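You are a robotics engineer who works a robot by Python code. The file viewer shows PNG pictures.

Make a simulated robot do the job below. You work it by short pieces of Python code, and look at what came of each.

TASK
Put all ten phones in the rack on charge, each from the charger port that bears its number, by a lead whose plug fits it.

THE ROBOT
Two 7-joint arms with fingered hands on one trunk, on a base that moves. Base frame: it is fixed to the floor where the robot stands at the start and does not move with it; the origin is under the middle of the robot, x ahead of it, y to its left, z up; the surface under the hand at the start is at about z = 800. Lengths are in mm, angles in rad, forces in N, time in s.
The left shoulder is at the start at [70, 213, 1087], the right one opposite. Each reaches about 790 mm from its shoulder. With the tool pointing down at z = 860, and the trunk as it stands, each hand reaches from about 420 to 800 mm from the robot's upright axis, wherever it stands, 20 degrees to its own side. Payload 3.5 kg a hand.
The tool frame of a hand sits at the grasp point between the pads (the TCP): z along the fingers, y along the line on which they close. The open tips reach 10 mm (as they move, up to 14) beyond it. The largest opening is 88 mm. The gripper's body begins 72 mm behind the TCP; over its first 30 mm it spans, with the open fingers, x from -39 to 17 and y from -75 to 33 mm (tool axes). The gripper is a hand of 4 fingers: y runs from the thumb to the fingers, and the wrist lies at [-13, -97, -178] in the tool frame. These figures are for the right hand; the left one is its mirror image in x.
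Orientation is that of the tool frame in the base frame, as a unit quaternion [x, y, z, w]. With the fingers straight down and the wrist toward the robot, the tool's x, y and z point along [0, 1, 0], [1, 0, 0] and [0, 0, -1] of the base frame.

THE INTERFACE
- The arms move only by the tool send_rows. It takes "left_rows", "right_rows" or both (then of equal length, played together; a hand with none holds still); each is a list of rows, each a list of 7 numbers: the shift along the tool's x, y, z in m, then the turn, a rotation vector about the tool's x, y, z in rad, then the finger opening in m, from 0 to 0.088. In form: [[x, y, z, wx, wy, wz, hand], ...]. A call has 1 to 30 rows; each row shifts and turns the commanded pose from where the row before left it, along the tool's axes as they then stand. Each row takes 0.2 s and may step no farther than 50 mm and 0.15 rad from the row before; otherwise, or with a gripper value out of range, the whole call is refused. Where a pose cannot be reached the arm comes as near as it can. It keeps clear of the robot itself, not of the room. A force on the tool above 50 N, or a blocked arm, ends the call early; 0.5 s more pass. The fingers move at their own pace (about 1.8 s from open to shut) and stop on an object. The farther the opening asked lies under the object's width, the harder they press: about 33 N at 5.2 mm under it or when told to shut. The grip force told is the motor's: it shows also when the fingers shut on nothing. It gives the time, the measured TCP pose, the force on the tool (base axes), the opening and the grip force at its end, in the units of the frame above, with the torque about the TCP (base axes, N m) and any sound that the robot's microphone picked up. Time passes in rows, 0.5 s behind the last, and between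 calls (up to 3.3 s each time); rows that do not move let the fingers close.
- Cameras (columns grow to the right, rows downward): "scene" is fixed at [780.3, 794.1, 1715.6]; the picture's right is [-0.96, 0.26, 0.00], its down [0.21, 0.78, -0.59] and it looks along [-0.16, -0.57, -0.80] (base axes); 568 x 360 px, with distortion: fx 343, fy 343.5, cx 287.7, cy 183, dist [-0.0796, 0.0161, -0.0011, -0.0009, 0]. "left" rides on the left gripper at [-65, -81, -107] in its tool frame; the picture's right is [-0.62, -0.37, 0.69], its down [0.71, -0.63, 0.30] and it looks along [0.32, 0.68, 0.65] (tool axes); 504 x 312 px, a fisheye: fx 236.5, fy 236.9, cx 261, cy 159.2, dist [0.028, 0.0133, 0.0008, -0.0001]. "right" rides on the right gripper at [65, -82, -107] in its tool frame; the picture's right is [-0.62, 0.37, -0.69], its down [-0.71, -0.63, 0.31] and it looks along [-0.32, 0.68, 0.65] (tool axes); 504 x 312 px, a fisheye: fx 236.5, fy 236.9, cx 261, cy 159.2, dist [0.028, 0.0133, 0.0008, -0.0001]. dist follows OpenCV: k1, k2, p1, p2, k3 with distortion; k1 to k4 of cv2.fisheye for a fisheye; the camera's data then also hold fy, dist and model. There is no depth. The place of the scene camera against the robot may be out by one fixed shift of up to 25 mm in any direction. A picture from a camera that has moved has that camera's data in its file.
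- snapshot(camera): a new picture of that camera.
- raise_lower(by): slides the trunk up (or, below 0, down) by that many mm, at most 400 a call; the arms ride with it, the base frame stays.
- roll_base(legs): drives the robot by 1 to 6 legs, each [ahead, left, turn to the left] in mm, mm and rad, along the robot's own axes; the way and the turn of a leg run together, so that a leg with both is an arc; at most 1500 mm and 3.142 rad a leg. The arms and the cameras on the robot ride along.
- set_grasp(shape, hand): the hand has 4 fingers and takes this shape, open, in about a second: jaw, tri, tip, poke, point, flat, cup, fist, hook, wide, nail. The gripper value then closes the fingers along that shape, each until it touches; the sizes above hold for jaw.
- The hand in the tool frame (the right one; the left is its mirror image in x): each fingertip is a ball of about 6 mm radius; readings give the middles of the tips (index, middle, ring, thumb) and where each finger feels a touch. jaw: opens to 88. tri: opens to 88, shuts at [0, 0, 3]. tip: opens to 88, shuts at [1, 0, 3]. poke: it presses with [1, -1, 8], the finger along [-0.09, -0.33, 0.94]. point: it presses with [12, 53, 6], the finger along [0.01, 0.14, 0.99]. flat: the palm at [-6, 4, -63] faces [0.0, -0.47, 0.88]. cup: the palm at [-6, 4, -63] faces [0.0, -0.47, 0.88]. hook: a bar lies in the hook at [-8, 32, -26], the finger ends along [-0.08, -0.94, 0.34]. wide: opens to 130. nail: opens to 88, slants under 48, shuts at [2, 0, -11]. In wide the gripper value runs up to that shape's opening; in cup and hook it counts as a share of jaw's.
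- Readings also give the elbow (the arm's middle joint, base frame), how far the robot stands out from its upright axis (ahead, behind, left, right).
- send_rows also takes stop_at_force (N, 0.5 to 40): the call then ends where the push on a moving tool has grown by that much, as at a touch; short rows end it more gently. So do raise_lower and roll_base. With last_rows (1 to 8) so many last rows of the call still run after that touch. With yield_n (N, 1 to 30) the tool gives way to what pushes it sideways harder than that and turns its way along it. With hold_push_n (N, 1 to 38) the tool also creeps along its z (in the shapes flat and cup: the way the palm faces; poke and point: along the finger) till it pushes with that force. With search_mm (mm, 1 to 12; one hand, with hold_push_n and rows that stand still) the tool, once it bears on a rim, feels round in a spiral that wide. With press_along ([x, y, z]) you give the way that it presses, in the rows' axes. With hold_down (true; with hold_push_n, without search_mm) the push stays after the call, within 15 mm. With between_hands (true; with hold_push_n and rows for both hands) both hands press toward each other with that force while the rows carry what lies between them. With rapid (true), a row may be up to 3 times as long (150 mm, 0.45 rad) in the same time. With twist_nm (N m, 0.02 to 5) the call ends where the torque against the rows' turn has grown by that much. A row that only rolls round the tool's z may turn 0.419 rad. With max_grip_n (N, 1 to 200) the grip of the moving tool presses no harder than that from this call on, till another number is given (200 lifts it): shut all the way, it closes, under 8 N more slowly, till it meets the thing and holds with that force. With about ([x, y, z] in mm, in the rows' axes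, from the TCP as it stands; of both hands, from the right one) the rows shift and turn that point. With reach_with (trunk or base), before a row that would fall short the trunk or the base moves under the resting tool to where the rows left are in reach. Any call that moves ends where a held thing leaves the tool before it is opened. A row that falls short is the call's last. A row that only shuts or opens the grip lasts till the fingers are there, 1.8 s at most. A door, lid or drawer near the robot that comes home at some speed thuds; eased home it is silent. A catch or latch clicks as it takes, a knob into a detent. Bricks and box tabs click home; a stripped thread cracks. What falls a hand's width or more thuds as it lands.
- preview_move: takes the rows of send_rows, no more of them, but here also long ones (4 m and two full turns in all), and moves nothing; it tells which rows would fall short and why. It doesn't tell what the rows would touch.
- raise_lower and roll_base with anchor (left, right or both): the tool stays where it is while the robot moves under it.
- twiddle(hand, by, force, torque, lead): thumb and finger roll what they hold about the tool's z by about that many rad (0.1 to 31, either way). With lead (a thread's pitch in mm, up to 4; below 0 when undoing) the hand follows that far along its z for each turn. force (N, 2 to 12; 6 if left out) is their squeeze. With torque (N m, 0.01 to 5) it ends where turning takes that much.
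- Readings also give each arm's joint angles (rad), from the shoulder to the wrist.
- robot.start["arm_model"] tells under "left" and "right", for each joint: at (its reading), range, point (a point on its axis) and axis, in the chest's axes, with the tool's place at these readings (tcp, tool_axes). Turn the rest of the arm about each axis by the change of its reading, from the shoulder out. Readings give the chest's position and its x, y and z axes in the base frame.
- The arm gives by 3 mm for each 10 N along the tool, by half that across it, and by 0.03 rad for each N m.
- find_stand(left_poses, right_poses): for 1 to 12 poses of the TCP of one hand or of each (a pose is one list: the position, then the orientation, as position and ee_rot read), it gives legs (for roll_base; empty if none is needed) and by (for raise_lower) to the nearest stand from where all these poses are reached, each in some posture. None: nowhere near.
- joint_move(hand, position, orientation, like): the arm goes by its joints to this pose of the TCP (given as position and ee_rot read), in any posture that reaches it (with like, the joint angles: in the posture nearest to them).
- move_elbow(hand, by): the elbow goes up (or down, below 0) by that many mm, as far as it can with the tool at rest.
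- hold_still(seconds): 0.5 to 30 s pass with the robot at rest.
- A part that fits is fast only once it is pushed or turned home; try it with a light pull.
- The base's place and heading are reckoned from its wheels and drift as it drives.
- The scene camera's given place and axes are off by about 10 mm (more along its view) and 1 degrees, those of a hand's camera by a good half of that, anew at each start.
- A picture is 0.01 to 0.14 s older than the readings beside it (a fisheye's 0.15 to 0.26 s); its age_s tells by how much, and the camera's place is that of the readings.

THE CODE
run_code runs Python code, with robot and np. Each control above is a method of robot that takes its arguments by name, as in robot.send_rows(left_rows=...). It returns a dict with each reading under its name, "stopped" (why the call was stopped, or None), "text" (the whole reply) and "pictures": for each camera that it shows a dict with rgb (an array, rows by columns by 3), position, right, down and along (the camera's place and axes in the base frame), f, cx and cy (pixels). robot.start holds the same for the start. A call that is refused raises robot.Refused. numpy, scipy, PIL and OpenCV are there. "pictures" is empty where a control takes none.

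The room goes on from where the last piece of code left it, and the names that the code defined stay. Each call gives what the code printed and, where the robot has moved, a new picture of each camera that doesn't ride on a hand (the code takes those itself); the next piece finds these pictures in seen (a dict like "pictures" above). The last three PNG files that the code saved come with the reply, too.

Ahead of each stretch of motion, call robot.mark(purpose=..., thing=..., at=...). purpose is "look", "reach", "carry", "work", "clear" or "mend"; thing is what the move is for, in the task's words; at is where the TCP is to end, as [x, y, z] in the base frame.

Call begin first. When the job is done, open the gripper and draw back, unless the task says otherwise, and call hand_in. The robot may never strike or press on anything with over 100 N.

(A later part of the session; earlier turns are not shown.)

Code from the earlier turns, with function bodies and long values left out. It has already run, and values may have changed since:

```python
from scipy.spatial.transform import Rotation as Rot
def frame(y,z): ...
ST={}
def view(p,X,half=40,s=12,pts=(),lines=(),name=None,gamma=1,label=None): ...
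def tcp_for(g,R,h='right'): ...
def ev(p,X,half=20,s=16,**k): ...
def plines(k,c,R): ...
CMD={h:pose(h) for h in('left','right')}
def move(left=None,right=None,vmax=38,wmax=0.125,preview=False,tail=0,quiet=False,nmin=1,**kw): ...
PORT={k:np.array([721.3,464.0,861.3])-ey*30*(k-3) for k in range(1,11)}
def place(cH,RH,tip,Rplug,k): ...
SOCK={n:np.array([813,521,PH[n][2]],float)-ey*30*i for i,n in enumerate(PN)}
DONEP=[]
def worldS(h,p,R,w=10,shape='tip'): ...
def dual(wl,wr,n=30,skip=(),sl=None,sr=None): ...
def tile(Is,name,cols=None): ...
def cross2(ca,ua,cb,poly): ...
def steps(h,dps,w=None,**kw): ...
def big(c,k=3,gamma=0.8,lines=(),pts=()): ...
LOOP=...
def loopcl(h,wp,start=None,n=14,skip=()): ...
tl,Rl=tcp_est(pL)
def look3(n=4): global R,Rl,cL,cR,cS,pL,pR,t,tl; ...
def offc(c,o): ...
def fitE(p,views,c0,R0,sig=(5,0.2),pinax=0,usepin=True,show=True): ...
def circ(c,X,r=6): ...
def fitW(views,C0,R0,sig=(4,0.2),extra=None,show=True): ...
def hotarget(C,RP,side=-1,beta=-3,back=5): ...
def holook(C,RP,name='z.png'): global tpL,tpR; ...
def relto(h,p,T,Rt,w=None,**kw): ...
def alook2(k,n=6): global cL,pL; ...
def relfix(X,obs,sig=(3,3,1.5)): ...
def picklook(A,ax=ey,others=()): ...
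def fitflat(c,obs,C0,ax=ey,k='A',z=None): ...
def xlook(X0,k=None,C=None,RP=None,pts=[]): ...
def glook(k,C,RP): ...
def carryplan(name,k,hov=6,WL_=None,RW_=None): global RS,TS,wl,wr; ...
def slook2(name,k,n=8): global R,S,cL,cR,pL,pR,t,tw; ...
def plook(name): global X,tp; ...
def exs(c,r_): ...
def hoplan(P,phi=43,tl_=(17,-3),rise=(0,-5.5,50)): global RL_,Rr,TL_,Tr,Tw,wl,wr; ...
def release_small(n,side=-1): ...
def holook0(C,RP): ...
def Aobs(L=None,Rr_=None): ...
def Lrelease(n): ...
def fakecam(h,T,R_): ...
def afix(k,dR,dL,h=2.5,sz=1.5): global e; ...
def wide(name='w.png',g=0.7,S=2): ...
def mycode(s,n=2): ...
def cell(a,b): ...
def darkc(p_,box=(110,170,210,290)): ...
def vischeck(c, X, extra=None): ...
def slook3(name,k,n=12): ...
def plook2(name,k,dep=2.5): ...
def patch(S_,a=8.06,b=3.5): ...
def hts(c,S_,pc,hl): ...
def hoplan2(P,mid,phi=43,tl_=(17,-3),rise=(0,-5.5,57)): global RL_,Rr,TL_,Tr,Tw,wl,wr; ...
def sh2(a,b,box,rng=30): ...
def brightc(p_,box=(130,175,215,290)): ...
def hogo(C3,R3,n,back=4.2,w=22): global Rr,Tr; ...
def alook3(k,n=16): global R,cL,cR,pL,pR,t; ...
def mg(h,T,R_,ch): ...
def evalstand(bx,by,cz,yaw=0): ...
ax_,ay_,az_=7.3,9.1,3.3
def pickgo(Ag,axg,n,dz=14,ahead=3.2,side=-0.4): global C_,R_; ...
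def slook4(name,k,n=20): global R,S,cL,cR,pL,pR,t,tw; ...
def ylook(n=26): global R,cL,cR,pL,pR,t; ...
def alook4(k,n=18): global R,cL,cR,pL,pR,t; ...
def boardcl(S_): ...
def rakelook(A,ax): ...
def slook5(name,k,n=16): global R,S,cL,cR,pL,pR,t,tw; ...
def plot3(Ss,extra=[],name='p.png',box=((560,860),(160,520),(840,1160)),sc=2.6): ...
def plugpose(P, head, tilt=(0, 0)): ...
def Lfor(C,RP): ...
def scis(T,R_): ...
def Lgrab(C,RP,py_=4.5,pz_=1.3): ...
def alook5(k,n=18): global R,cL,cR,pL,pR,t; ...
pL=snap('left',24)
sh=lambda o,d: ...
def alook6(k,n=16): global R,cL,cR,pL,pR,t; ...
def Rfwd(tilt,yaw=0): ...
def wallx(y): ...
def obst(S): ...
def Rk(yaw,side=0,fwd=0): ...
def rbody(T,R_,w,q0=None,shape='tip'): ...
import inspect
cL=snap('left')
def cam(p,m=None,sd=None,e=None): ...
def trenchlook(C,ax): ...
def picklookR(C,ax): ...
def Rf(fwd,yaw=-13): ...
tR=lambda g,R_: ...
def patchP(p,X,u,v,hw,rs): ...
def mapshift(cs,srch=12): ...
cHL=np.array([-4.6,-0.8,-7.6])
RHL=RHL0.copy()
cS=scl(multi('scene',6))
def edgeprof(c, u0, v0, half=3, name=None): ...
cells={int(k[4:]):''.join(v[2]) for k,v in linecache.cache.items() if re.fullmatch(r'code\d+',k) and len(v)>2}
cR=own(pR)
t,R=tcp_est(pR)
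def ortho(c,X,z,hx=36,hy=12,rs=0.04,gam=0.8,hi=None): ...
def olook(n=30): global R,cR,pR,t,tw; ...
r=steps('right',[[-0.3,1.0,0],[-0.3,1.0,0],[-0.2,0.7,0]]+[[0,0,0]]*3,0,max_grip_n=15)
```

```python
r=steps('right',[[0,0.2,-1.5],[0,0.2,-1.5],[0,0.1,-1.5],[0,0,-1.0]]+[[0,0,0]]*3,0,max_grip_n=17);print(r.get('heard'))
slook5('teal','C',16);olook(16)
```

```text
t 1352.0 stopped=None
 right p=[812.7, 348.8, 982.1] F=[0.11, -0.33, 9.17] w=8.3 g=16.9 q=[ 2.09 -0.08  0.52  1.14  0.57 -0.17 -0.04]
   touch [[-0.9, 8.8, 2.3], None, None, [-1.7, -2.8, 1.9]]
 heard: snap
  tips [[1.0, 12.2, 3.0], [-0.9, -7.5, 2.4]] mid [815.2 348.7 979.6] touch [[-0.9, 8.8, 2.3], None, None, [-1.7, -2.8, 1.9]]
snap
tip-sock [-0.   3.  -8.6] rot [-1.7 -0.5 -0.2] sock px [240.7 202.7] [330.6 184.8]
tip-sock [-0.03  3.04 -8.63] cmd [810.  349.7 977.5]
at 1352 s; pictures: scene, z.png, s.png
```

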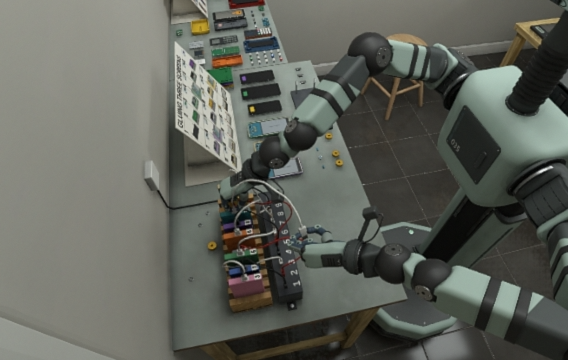

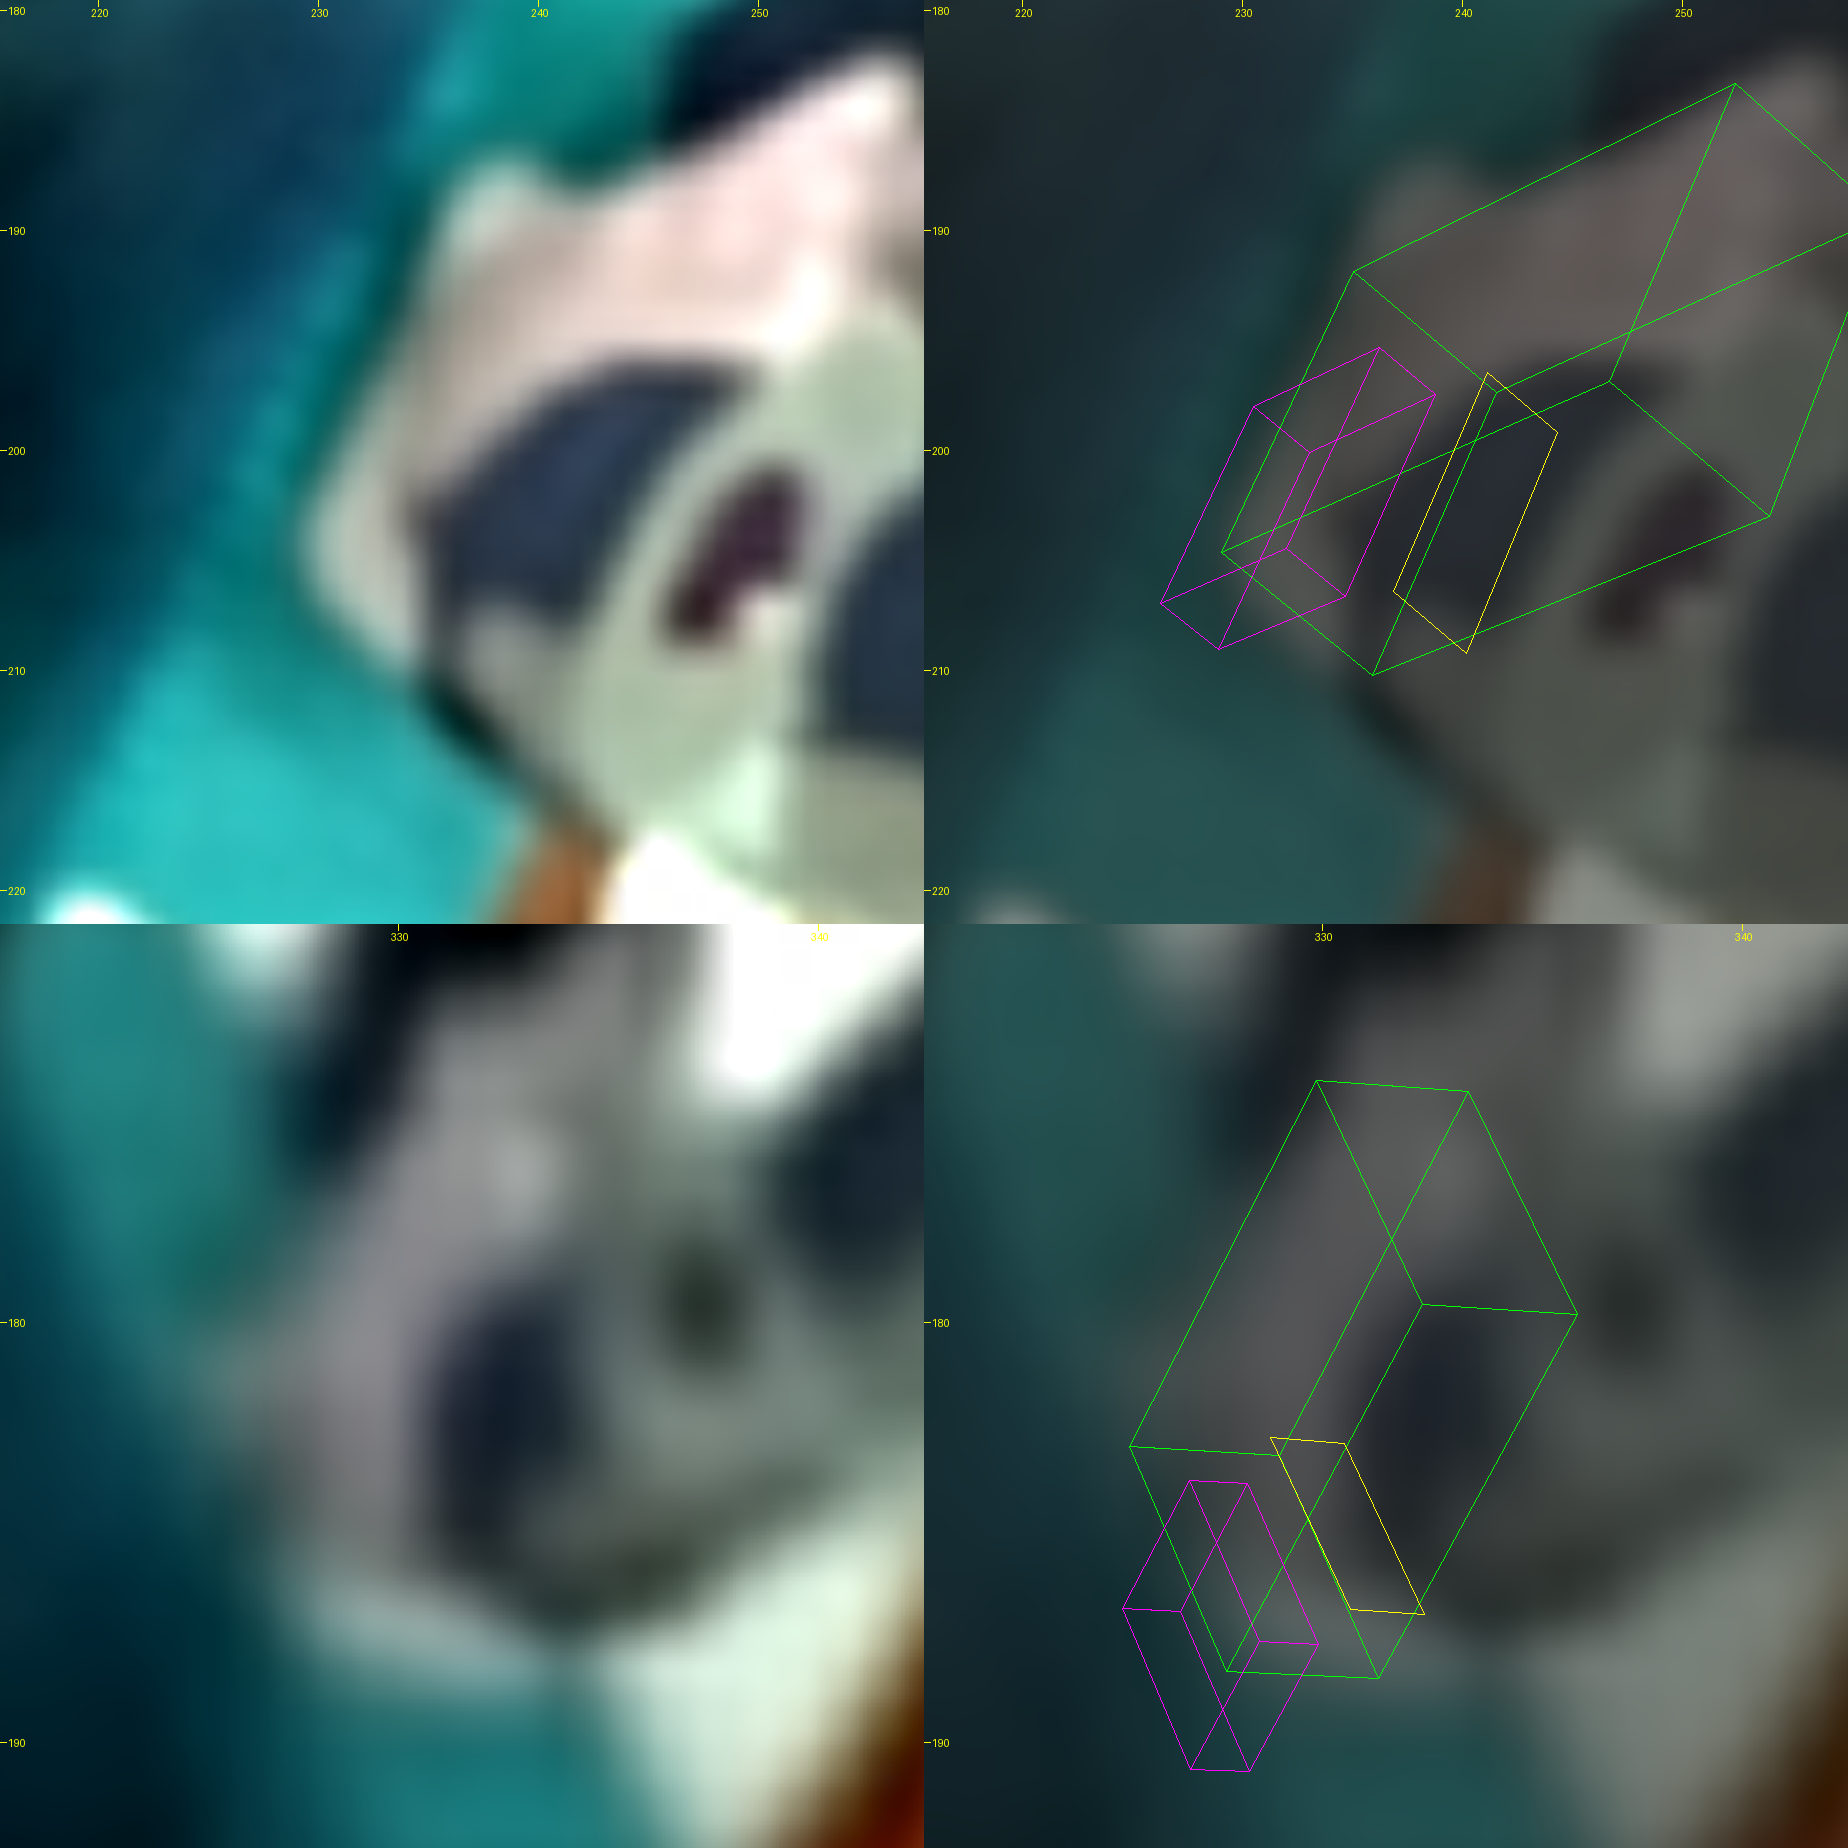

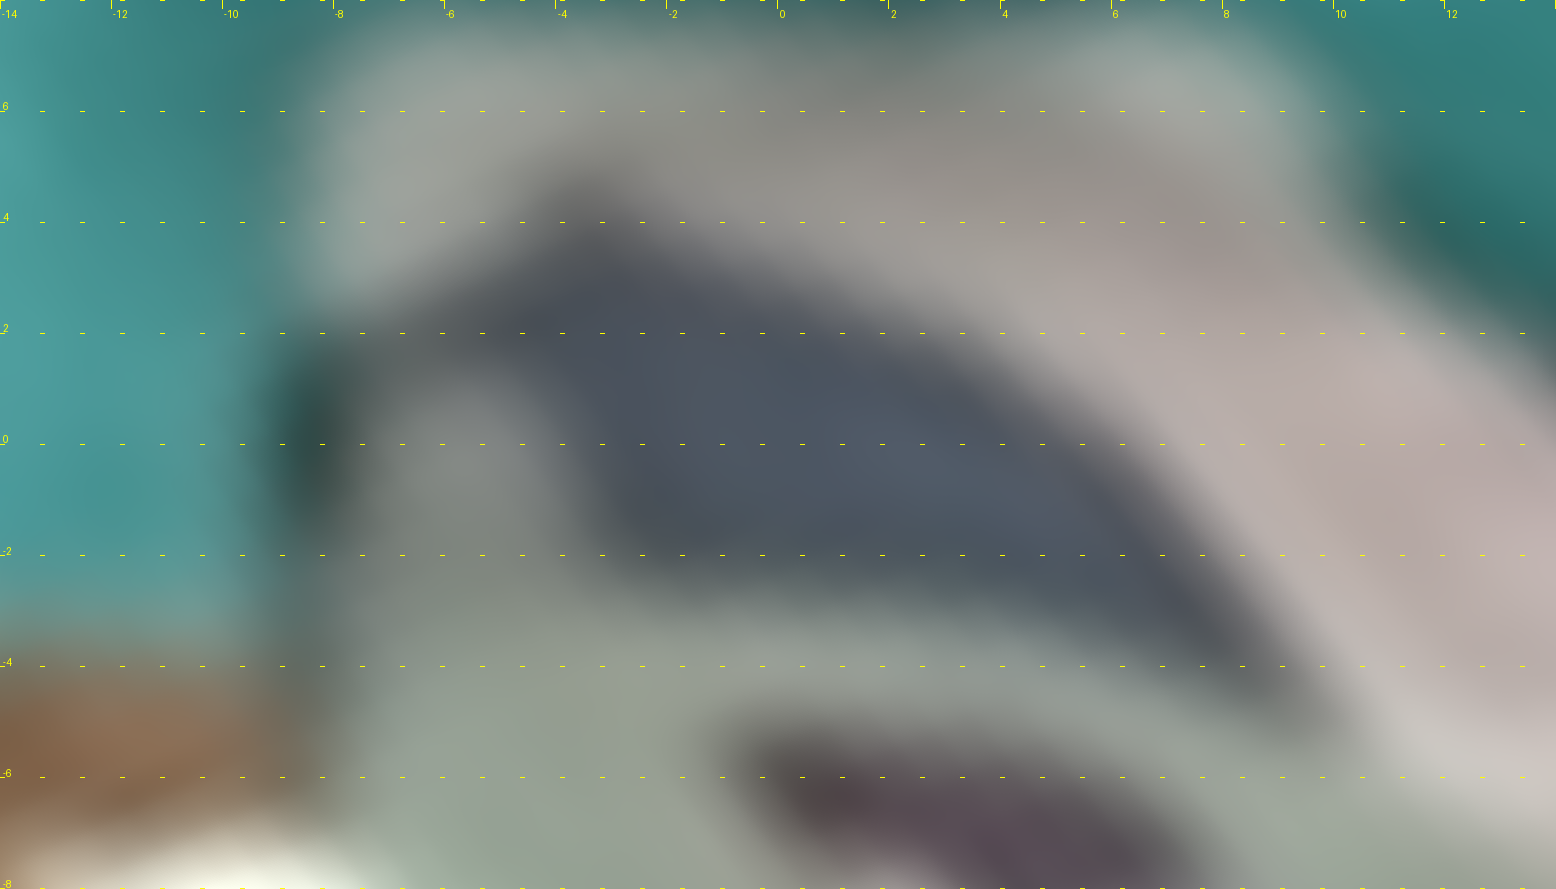

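```python
DONEP.append('teal')
for k in range(663,680): print('#',k,cells[k].strip()[:1300])
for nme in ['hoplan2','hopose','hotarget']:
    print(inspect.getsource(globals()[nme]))
```

```text
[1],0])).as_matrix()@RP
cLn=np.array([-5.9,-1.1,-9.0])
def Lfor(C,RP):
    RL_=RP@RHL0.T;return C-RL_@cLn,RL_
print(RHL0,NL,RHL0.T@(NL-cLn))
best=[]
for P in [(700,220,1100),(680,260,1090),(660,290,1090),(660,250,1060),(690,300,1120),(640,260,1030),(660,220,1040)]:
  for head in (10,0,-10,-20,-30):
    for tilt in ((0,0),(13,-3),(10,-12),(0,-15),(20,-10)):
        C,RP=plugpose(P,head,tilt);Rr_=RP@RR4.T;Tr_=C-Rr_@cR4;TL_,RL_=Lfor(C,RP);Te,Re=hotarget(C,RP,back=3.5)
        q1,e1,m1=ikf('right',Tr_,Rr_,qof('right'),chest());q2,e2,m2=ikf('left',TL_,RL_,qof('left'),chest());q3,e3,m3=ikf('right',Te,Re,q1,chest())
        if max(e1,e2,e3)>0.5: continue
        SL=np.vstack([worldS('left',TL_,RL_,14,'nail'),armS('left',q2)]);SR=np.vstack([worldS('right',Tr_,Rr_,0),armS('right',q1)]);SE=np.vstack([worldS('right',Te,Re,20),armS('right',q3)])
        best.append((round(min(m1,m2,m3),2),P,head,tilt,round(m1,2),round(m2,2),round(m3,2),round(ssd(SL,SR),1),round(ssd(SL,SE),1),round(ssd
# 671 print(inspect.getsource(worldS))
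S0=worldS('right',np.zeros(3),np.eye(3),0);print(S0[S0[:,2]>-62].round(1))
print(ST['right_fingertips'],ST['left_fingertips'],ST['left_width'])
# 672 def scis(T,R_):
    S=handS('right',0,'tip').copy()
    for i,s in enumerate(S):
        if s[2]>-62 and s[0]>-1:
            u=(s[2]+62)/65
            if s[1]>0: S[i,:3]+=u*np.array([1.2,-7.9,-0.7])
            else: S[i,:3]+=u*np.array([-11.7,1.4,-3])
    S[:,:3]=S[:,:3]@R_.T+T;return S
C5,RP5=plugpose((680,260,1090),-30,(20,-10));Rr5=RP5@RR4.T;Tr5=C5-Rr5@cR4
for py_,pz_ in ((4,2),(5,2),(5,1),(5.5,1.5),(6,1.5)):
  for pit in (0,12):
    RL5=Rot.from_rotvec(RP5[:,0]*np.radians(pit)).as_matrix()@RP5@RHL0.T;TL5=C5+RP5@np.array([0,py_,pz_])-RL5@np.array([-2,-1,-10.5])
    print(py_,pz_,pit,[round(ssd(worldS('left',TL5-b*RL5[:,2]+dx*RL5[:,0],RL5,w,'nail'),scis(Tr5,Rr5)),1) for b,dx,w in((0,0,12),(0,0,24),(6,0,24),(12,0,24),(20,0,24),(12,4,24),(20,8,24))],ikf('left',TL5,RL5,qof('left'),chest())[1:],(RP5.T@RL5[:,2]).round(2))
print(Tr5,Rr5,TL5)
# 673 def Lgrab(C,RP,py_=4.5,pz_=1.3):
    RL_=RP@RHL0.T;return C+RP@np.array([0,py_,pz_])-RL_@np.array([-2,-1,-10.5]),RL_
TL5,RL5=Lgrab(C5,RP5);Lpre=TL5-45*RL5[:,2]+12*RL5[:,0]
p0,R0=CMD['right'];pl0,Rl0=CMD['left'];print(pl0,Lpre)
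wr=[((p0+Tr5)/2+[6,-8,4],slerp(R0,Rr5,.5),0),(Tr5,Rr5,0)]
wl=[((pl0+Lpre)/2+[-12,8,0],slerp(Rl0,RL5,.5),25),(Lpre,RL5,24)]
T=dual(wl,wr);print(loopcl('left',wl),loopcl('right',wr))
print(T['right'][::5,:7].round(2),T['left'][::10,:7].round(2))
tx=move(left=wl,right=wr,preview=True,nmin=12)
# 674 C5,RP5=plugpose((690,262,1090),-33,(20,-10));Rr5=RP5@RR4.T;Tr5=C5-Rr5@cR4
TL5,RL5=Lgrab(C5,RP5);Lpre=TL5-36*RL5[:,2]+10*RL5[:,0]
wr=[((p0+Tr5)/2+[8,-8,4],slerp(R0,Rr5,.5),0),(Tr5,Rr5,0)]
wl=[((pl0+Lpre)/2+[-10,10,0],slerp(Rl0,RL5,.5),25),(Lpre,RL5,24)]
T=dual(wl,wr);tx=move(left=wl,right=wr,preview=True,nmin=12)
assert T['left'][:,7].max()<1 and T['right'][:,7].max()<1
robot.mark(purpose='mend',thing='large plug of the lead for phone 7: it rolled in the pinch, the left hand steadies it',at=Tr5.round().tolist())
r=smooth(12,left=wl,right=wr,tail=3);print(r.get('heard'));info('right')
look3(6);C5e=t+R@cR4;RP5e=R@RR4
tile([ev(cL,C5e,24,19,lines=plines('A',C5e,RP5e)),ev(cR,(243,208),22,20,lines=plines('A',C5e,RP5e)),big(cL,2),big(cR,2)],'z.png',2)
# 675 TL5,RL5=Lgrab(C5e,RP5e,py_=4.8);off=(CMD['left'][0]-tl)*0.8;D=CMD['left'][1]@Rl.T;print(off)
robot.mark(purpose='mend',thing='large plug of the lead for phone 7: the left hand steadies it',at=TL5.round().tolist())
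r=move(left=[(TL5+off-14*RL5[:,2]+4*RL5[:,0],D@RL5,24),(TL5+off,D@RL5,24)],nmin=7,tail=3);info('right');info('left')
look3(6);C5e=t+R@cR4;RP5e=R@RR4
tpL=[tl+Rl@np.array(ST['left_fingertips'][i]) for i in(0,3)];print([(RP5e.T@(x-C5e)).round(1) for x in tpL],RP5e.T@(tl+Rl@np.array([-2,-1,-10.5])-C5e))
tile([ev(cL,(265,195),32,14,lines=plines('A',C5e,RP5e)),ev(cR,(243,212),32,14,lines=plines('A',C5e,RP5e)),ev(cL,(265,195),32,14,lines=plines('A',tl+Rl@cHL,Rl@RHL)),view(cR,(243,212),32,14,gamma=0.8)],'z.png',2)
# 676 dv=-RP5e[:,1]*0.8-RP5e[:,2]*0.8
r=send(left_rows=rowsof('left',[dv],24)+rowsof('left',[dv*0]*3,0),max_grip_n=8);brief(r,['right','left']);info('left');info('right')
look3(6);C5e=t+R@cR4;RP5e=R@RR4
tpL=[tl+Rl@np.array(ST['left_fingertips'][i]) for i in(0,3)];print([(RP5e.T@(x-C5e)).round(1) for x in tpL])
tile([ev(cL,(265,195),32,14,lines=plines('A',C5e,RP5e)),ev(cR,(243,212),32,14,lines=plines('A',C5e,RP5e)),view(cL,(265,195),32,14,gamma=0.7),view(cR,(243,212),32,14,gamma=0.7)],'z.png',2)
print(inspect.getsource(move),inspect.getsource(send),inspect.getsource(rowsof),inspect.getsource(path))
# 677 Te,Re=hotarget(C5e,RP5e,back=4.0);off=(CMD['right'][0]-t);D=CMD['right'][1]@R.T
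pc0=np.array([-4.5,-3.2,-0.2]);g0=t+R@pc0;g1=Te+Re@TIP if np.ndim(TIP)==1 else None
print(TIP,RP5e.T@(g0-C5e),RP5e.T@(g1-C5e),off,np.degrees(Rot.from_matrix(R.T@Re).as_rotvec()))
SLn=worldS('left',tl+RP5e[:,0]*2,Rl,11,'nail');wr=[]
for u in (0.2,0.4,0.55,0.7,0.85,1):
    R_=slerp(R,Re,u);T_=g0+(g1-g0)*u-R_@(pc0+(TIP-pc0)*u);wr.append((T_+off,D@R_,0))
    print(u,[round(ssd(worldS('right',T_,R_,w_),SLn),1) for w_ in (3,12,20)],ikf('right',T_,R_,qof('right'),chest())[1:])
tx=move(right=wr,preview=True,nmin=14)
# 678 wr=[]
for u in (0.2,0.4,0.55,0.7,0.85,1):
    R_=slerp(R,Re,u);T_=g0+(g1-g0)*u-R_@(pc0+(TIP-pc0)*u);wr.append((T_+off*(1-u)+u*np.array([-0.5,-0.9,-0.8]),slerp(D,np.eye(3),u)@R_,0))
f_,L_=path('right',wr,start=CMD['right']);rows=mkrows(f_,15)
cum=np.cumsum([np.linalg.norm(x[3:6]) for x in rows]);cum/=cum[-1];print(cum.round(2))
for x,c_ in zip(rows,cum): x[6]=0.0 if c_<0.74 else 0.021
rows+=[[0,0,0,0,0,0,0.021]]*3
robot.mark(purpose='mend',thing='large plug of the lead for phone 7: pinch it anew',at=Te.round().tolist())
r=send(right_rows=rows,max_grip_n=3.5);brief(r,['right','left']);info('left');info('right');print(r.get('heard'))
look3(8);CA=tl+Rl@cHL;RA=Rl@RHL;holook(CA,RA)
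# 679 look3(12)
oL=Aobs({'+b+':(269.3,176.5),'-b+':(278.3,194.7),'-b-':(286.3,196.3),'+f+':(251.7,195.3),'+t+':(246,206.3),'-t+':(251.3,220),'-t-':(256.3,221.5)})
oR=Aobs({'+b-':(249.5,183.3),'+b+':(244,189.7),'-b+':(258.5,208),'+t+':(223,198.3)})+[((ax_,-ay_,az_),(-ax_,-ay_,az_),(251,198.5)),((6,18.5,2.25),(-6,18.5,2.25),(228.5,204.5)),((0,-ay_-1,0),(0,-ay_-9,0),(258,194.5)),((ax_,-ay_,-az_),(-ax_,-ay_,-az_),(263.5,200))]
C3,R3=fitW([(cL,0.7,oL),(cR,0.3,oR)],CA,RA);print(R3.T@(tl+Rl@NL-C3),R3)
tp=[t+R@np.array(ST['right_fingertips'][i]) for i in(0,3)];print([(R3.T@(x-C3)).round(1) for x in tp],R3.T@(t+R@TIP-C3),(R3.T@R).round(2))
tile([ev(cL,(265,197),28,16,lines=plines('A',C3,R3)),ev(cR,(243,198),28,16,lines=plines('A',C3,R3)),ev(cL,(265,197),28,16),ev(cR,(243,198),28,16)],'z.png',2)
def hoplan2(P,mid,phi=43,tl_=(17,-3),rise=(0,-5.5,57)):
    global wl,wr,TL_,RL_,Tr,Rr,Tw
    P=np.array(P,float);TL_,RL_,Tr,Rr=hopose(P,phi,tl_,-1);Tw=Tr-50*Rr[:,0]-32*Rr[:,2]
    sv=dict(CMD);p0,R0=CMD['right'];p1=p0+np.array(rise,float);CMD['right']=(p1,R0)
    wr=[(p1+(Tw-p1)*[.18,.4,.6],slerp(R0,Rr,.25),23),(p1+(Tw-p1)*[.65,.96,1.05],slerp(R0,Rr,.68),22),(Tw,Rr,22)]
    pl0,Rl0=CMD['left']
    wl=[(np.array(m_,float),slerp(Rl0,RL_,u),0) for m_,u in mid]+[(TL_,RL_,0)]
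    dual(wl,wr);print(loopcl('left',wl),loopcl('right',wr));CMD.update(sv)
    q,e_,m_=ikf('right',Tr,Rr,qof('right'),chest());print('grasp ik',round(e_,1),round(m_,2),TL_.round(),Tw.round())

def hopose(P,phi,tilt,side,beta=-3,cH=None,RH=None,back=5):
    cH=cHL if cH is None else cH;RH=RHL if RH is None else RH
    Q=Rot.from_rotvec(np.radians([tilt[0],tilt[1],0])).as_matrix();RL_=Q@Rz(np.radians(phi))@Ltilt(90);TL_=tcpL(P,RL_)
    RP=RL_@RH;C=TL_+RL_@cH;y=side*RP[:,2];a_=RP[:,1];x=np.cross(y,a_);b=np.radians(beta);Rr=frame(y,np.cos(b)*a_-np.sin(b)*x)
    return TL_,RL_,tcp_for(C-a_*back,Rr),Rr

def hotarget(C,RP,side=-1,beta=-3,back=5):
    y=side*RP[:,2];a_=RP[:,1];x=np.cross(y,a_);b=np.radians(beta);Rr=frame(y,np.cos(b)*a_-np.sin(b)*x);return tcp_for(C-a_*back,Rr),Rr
at 1352 s; pictures: none, as the robot has not moved
```

```python
for k in range(678,683):
    print('#### ',k); print(cells[k][:1500])
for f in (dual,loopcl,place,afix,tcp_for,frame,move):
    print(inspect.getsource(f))
look3(10)
print(CMD['right'][0],t,CMD['left'][0],tl,ST['right_contact_force'],ST['right_width'],ST['left_width'])
tile([view(cL,(265,197),30,15,gamma=0.8,lines=plines('A',tl+Rl@cHL,Rl@RHL)),view(cL,(265,197),30,15,gamma=0.8),view(cS,(290,180),60,8,gamma=0.9),big(cL,2)],'z.png',2)
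```

```text
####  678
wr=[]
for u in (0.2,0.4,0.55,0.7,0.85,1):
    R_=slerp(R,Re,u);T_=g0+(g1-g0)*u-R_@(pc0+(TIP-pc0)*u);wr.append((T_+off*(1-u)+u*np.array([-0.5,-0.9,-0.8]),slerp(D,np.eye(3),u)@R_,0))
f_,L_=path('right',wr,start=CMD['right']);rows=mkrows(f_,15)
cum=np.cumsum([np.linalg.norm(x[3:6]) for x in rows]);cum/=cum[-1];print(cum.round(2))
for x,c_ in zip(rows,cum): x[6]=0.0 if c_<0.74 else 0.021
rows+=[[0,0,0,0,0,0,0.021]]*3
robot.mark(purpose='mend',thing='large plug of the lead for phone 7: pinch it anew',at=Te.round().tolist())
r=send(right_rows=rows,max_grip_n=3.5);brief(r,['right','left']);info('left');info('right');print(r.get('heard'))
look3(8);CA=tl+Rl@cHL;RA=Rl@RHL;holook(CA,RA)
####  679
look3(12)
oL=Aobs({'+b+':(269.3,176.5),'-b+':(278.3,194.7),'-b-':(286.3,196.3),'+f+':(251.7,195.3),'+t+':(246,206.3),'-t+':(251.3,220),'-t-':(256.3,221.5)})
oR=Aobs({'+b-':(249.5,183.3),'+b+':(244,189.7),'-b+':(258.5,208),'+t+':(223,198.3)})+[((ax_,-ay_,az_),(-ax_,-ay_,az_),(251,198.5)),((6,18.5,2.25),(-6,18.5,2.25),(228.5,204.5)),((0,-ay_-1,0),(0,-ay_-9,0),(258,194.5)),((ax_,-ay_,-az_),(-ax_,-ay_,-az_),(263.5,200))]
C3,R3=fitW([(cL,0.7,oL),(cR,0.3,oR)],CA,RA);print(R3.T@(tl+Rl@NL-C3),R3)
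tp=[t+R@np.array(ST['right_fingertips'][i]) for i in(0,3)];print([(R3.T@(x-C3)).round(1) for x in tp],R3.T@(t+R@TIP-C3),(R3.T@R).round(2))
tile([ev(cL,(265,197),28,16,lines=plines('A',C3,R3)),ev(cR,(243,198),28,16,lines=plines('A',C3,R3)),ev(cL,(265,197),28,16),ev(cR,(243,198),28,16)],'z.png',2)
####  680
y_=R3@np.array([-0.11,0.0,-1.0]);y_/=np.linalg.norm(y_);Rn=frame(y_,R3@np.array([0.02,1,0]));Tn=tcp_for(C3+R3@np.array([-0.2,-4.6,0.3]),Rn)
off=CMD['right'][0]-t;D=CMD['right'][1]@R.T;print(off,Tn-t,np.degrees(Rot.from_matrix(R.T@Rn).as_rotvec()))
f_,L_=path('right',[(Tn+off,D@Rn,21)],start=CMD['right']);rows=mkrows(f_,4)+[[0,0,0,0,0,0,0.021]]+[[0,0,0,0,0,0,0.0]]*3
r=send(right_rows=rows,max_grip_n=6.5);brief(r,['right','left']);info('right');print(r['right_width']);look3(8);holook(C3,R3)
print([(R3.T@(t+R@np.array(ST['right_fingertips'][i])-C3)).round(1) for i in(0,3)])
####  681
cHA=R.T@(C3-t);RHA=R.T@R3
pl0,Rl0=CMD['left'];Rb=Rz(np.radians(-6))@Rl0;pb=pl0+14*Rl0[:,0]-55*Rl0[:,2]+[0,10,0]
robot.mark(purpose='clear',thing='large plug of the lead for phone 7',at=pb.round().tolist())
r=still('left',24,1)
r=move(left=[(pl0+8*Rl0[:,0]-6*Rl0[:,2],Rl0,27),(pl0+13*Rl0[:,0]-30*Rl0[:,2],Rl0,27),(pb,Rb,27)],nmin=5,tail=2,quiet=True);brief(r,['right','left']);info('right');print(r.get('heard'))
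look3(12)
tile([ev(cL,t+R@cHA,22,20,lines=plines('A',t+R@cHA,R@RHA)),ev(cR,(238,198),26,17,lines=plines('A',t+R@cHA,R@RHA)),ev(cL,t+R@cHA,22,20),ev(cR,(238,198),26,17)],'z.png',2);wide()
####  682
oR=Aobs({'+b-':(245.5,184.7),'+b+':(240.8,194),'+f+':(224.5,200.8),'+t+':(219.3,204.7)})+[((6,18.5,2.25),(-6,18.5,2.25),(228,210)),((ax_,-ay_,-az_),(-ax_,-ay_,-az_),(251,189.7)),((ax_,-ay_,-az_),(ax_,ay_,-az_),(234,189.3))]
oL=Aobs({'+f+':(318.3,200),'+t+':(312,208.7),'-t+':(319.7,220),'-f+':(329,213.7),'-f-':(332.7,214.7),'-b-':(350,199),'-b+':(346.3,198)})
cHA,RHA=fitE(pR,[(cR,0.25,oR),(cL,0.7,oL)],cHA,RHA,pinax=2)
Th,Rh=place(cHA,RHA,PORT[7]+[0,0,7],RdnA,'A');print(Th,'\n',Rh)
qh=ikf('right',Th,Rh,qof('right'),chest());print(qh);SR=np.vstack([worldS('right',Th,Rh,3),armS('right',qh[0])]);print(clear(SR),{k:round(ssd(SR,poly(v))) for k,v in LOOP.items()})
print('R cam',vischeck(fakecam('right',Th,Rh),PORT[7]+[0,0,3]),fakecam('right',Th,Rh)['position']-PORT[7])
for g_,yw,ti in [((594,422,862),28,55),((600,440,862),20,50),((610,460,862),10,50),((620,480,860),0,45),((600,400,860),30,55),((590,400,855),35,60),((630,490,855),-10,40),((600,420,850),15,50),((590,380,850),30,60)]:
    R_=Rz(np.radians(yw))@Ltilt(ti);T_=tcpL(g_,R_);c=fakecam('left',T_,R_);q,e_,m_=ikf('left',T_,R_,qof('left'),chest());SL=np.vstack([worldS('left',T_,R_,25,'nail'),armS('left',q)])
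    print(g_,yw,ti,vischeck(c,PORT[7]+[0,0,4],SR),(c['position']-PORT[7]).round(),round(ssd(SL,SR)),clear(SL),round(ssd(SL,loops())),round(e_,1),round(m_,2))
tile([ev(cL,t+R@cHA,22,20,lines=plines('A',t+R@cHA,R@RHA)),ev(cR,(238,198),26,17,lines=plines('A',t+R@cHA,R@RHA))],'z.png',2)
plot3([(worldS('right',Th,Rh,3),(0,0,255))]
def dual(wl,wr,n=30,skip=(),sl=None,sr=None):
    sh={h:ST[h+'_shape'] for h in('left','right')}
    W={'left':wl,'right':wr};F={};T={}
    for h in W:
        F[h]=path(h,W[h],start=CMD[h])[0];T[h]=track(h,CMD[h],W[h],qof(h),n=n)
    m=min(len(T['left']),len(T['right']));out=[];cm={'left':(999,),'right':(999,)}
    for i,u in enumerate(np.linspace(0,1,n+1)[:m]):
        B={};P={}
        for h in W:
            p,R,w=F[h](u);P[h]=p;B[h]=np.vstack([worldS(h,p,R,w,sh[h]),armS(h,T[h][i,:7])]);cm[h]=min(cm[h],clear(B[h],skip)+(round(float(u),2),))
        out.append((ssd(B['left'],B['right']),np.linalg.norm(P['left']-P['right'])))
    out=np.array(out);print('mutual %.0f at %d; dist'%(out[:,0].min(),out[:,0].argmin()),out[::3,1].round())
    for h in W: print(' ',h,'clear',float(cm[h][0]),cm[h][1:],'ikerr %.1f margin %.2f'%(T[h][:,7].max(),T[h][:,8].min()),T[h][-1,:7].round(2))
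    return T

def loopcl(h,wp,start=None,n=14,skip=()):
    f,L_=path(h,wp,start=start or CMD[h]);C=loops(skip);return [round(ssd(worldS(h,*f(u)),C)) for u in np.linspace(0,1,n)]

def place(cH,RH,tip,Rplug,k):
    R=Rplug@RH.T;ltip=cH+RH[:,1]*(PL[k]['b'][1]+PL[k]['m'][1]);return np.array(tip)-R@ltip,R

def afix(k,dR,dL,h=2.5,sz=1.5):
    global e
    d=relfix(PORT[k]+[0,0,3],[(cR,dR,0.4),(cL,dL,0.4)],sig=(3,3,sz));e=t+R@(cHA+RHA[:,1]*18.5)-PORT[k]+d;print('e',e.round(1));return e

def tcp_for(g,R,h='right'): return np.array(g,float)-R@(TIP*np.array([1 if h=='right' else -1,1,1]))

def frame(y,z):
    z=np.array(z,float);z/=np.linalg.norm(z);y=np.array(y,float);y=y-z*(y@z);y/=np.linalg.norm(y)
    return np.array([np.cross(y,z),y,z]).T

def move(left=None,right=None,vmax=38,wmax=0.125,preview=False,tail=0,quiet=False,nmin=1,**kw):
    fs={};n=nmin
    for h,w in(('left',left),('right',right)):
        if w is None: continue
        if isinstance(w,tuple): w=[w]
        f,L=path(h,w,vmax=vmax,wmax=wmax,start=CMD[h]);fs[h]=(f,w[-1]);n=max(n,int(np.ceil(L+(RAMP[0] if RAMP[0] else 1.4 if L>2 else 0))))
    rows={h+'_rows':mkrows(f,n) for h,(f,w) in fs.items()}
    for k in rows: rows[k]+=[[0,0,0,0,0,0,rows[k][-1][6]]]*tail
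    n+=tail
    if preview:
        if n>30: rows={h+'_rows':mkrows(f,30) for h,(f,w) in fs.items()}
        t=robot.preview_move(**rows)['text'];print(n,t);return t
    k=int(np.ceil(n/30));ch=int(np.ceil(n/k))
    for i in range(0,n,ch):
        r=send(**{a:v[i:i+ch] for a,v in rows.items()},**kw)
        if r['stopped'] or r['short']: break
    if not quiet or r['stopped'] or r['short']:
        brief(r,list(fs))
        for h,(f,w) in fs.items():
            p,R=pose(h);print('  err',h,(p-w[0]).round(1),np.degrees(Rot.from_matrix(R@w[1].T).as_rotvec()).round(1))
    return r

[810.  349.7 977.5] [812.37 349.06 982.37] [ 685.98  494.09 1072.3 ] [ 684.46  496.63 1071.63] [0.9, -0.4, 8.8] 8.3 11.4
at 1352 s; pictures: z.png
```

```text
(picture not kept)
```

```python
cHL2,RHL2=fitE(pL,[(cL,0.3,Aobs({'+b+':(271.8,175.6),'-b+':(282,194),'-b-':(289.5,196),'+t+':(245.3,205.5),'-t+':(251.5,219),'-t-':(256.8,221)})+[((ax_,ay_,az_),(-ax_,ay_,az_),(257,204.5))])],cHL,RHL)
print(np.degrees(Rot.from_matrix(RHL.T@RHL2).as_rotvec()))
tile([ev(cL,(265,197),30,15,lines=plines('A',tl+Rl@cHL2,Rl@RHL2)),view(cS,(250,200),62,8,gamma=0.9),view(cL,(335,140),70,7,gamma=1.0),big(cR,2)],'z.png',2)
print(LOOP,PORT,SOCK)
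```

```text
res [ 0.2  0.3  0.1 -0.2 -0.9 -0.  -0.  -0.3  0.1  0.8 -0.4 -0.2  0.6] offs [0. 0.] 
 c [-5.7 -1.  -8.2] axis [ 1.    0.03 -0.04] wide [-0.03  1.   -0.04] pinch in plug [0.2 3.2 3.2]
[ 2.33 -2.27 -1.61]
{5: [(np.float64(725.7), np.float64(410.4), np.float64(889.0)), (np.float64(719.7), np.float64(408.4), np.float64(912.0)), (np.float64(708.7), np.float64(400.4), np.float64(928.0)), (np.float64(682.7), np.float64(387.4), np.float64(958.0)), (np.float64(672.7), np.float64(375.4), np.float64(980.0)), (np.float64(674.7), np.float64(364.4), np.float64(995.0)), (np.float64(696.7), np.float64(354.4), np.float64(1006.0)), (np.float64(739.7), np.float64(349.4), np.float64(1006.0)), (np.float64(771.7), np.float64(334.4), np.float64(993.0)), (np.float64(809.7), np.float64(319.4), np.float64(976.0)), (np.float64(814.7), np.float64(316.4), np.float64(955.0))], 2: [(np.float64(816.8914960067135), np.float64(436.49998705065036), np.float64(950.0)), (np.float64(801.8914960067135), np.float64(447.49998705065036), np.float64(958.0)), (np.float64(759.8914960067135), np.float64(462.49998705065036), np.float64(976.0)), (np.float64(724.8914960067135), np.float64(467.49998705065036), np.float64(995.0)), (np.float64(697.8914960067135), np.float64(471.49998705065036), np.float64(1006.0)), (np.float64(674.8914960067135), np.float64(483.49998705065036), np.float64(1000.0)), (np.float64(666.8914960067135), np.float64(490.49998705065036), np.float64(975.0)), (np.float64(692.8914960067135), np.float64(502.49998705065036), np.float64(945.0)), (np.float64(720.8914960067135), np.float64(498.49998705065036), np.float64(915.0)), (np.float64(728.8914960067135), np.float64(498.49998705065036), np.float64(890.0))], 3: [(np.float64(820.9993175403306), np.float64(525.6546709728383), np.float64(995.0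)), (np.float64(825.9993175403306), np.float64(517.6546709728383), np.float64(1025.0)), (np.float64(840.9993175403306), np.float64(495.65467097283835), np.float64(1030.0)), (np.float64(840.9993175403306), np.float64(482.65467097283835), np.float64(1000.0)), (np.float64(815.9993175403306), np.float64(481.65467097283835), np.float64(960.0)), (np.float64(775.9993175403306), np.float64(479.65467097283835), np.float64(925.0)), (np.float64(740.9993175403306), np.float64(473.65467097283835), np.float64(908.0)), (np.float64(727.9993175403306), np.float64(469.65467097283835), np.float64(890.0))], 1: [(np.float64(817.8914960067135), np.float64(495.49998705065036), np.float64(973.0)), (np.float64(810.8914960067135), np.float64(494.49998705065036), np.float64(1001.0)), (np.float64(810.8914960067135), np.float64(505.49998705065036), np.float64(1026.0)), (np.float64(812.8914960067135), np.float64(524.4999870506504), np.float64(1044.0)), (np.float64(794.8914960067135), np.float64(540.4999870506504), np.float64(1035.0)), (np.float64(769.8914960067135), np.float64(540.4999870506504), np.float64(1000.0)), (np.float64(744.8914960067135), np.float64(535.4999870506504), np.float64(960.0)), (np.float64(731.8914960067135), np.float64(530.4999870506504), np.float64(920.0)), (np.float64(729.8914960067135), np.float64(529.4999870506504), np.float64(890.0))], 6: [(np.float64(723.8914960067135), np.float64(379.49998705065036), np.float64(885.0)), (np.float64(730.8914960067135), np.float64(383.49998705065036), np.float64(908.0)), (np.float64(737.8914960067135), np.float64(403.49998705065036), np.float64(948.0)), (np.float64(733.8914960067135), np.float64(443.49998705065036), np.float64(1019.0)), (np.float64(736.8914960067135), np.float64(465.49998705065036), np.float64(1063.0)), (np.float64(759.8914960067135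), np.float64(472.49998705065036), np.float64(1071.0)), (np.float64(782.8914960067135), np.float64(471.49998705065036), np.float64(1066.0)), (np.float64(804.8914960067135), np.float64(468.49998705065036), np.float64(1040.0)), (np.float64(817.8914960067135), np.float64(466.49998705065036), np.float64(1000.0))], 4: [(np.float64(813.8914960067135), np.float64(376.49998705065036), np.float64(965.0)), (np.float64(813.8914960067135), np.float64(377.49998705065036), np.float64(989.0)), (np.float64(801.8914960067135), np.float64(389.49998705065036), np.float64(1032.0)), (np.float64(786.8914960067135), np.float64(409.49998705065036), np.float64(1051.0)), (np.float64(767.8914960067135), np.float64(426.49998705065036), np.float64(1056.0)), (np.float64(740.8914960067135), np.float64(444.49998705065036), np.float64(1046.0)), (np.float64(727.8914960067135), np.float64(455.49998705065036), np.float64(1017.0)), (np.float64(730.8914960067135), np.float64(452.49998705065036), np.float64(968.0)), (np.float64(728.8914960067135), np.float64(441.49998705065036), np.float64(914.0)), (np.float64(725.8914960067135), np.float64(439.49998705065036), np.float64(890.0))], 8: [(np.float64(723.7), np.float64(320.4), np.float64(885.0)), (np.float64(724.7), np.float64(320.4), np.float64(903.0)), (np.float64(726.7), np.float64(328.4), np.float64(945.0)), (np.float64(729.7), np.float64(349.4), np.float64(992.0)), (np.float64(734.7), np.float64(368.4), np.float64(1030.0)), (np.float64(751.7), np.float64(383.4), np.float64(1055.0)), (np.float64(774.7), np.float64(390.4), np.float64(1061.0)), (np.float64(798.7), np.float64(400.4), np.float64(1050.0)), (np.float64(811.7), np.float64(405.4), np.float64(1025.0)), (np.float64(817.7), np.float64(407.4), np.float64(985.0))], 9: [(720, 288, 885), (724, 300, 929), (727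, 319, 961), (732, 333, 992), (742, 339, 1023), (753, 337, 1038), (768, 334, 1050), (783, 327, 1055), (799, 313, 1050), (805, 298, 1035), (810, 290, 1005), (812, 287, 970)], 7: [(724, 349, 885), (725, 348, 901), (731, 352, 935), (739, 359, 974), (744, 358, 1003), (751, 349, 1028), (762, 338, 1047), (774, 324, 1059), (788, 303, 1060), (800, 283, 1050), (807, 266, 1032), (810, 257, 1010), (811, 256, 985)]} {1: array([729.94, 529.11, 861.3 ]), 2: array([728.77, 499.13, 861.3 ]), 3: array([727.6 , 469.15, 861.3 ]), 4: array([726.43, 439.18, 861.3 ]), 5: array([725.26, 409.2 , 861.3 ]), 6: array([724.09, 379.22, 861.3 ]), 7: array([722.92, 349.25, 861.3 ]), 8: array([721.75, 319.27, 861.3 ]), 9: array([720.58, 289.29, 861.3 ]), 10: array([719.41, 259.31, 861.3 ])} {'pink': array([820.9 , 525.65, 965.  ]), 'blue': array([818.48, 496.54, 948.3 ]), 'green': array([818.7 , 466.05, 971.1 ]), 'grey': array([817.49, 436.02, 921.3 ]), 'orange': array([816.3 , 406.35, 958.8 ]), 'purple': array([815.3 , 376.35, 953.  ]), 'teal': array([813.98, 346.09, 968.3 ]), 'brown': array([812.81, 316.11, 925.3 ]), 'yellow': array([811.64, 286.14, 944.3 ]), 'tan': array([810.47, 256.16, 961.3 ])}
at 1352 s; pictures: z.png
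```

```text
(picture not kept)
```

```python
cHL,RHL=cHL2,RHL2
s10=[(301,226),(299.5,219),(297,213),(291,203),(283,195),(272,188),(262,182),(250,179.5),(241,182),(234,188),(232.5,196),(232,204),(233,209)]
C10=[]
for u in [(300,165),(320,151),(340,137),(360,120),(372,102),(380,93),(384,91),(368,102),(360,111),(351,128),(344,143),(338,160)]:
    d,X_=cross2(cL,u,cS,s10);print(u,round(d,1),X_.round());C10.append(X_)
print(CMD['right'],CMD['left'],RHL)
SR=worldS('right',*CMD['right'],10)
print(np.round(SR).astype(int))
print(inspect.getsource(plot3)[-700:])
plot3([(SR,(0,0,255)),(worldS('left',*CMD['left'],12,'nail'),(255,0,0))],extra=[(C10,(0,160,160))],box=((520,860),(160,600),(840,1200)),sc=2.2)
```

```text
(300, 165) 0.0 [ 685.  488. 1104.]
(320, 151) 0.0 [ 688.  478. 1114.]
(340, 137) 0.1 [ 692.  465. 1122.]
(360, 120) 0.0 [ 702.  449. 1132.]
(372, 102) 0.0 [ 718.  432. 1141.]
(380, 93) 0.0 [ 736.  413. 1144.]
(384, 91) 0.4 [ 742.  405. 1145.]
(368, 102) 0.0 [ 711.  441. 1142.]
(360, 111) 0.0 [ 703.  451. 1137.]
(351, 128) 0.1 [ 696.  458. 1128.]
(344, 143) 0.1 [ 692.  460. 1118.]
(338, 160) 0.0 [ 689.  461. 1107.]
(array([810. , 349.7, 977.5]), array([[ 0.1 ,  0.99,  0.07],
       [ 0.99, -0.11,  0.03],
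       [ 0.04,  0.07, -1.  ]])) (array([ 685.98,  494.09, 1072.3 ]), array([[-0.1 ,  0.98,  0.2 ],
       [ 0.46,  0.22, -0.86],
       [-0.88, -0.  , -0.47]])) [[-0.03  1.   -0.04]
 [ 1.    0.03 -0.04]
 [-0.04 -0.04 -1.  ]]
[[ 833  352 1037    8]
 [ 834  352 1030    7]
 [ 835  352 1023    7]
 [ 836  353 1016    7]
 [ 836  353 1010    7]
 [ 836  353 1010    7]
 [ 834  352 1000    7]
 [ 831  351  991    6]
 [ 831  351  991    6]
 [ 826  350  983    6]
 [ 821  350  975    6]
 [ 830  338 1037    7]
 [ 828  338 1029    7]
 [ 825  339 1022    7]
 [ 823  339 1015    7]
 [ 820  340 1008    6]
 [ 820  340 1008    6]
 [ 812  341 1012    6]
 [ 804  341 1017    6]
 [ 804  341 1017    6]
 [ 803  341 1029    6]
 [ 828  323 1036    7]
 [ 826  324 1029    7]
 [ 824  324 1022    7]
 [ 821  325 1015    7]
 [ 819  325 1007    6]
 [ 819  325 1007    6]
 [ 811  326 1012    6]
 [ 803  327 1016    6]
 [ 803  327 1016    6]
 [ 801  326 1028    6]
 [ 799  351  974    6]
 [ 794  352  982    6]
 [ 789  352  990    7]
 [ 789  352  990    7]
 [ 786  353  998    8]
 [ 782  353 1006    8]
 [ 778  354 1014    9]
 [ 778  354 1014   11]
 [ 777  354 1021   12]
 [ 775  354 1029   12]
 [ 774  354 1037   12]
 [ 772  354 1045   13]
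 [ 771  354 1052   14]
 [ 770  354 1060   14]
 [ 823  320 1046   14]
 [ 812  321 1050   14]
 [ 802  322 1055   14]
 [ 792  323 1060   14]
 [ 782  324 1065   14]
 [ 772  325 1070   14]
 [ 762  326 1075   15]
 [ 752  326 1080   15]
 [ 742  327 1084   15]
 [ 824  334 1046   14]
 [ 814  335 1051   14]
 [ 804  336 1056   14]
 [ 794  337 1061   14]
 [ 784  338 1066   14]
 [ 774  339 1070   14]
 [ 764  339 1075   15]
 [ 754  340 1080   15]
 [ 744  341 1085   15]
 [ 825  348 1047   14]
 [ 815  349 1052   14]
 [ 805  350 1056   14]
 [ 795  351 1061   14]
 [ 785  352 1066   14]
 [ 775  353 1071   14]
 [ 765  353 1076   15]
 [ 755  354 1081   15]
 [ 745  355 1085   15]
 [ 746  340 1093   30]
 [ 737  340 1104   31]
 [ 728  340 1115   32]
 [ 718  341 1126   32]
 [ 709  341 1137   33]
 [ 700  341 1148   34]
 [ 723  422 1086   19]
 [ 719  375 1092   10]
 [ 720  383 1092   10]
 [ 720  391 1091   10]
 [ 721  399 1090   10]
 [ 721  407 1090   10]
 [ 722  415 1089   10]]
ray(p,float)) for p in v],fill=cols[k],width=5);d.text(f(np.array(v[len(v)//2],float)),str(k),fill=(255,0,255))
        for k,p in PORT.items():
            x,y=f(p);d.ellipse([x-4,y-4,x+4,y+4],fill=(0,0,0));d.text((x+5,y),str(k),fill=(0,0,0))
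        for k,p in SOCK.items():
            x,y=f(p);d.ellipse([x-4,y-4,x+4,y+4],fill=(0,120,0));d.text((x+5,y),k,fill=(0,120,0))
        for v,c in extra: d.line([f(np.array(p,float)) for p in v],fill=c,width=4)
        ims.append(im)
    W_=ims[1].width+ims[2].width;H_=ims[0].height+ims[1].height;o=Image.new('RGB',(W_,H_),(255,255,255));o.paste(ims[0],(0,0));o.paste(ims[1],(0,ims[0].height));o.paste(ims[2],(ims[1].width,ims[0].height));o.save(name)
at 1352 s; pictures: p.png
```

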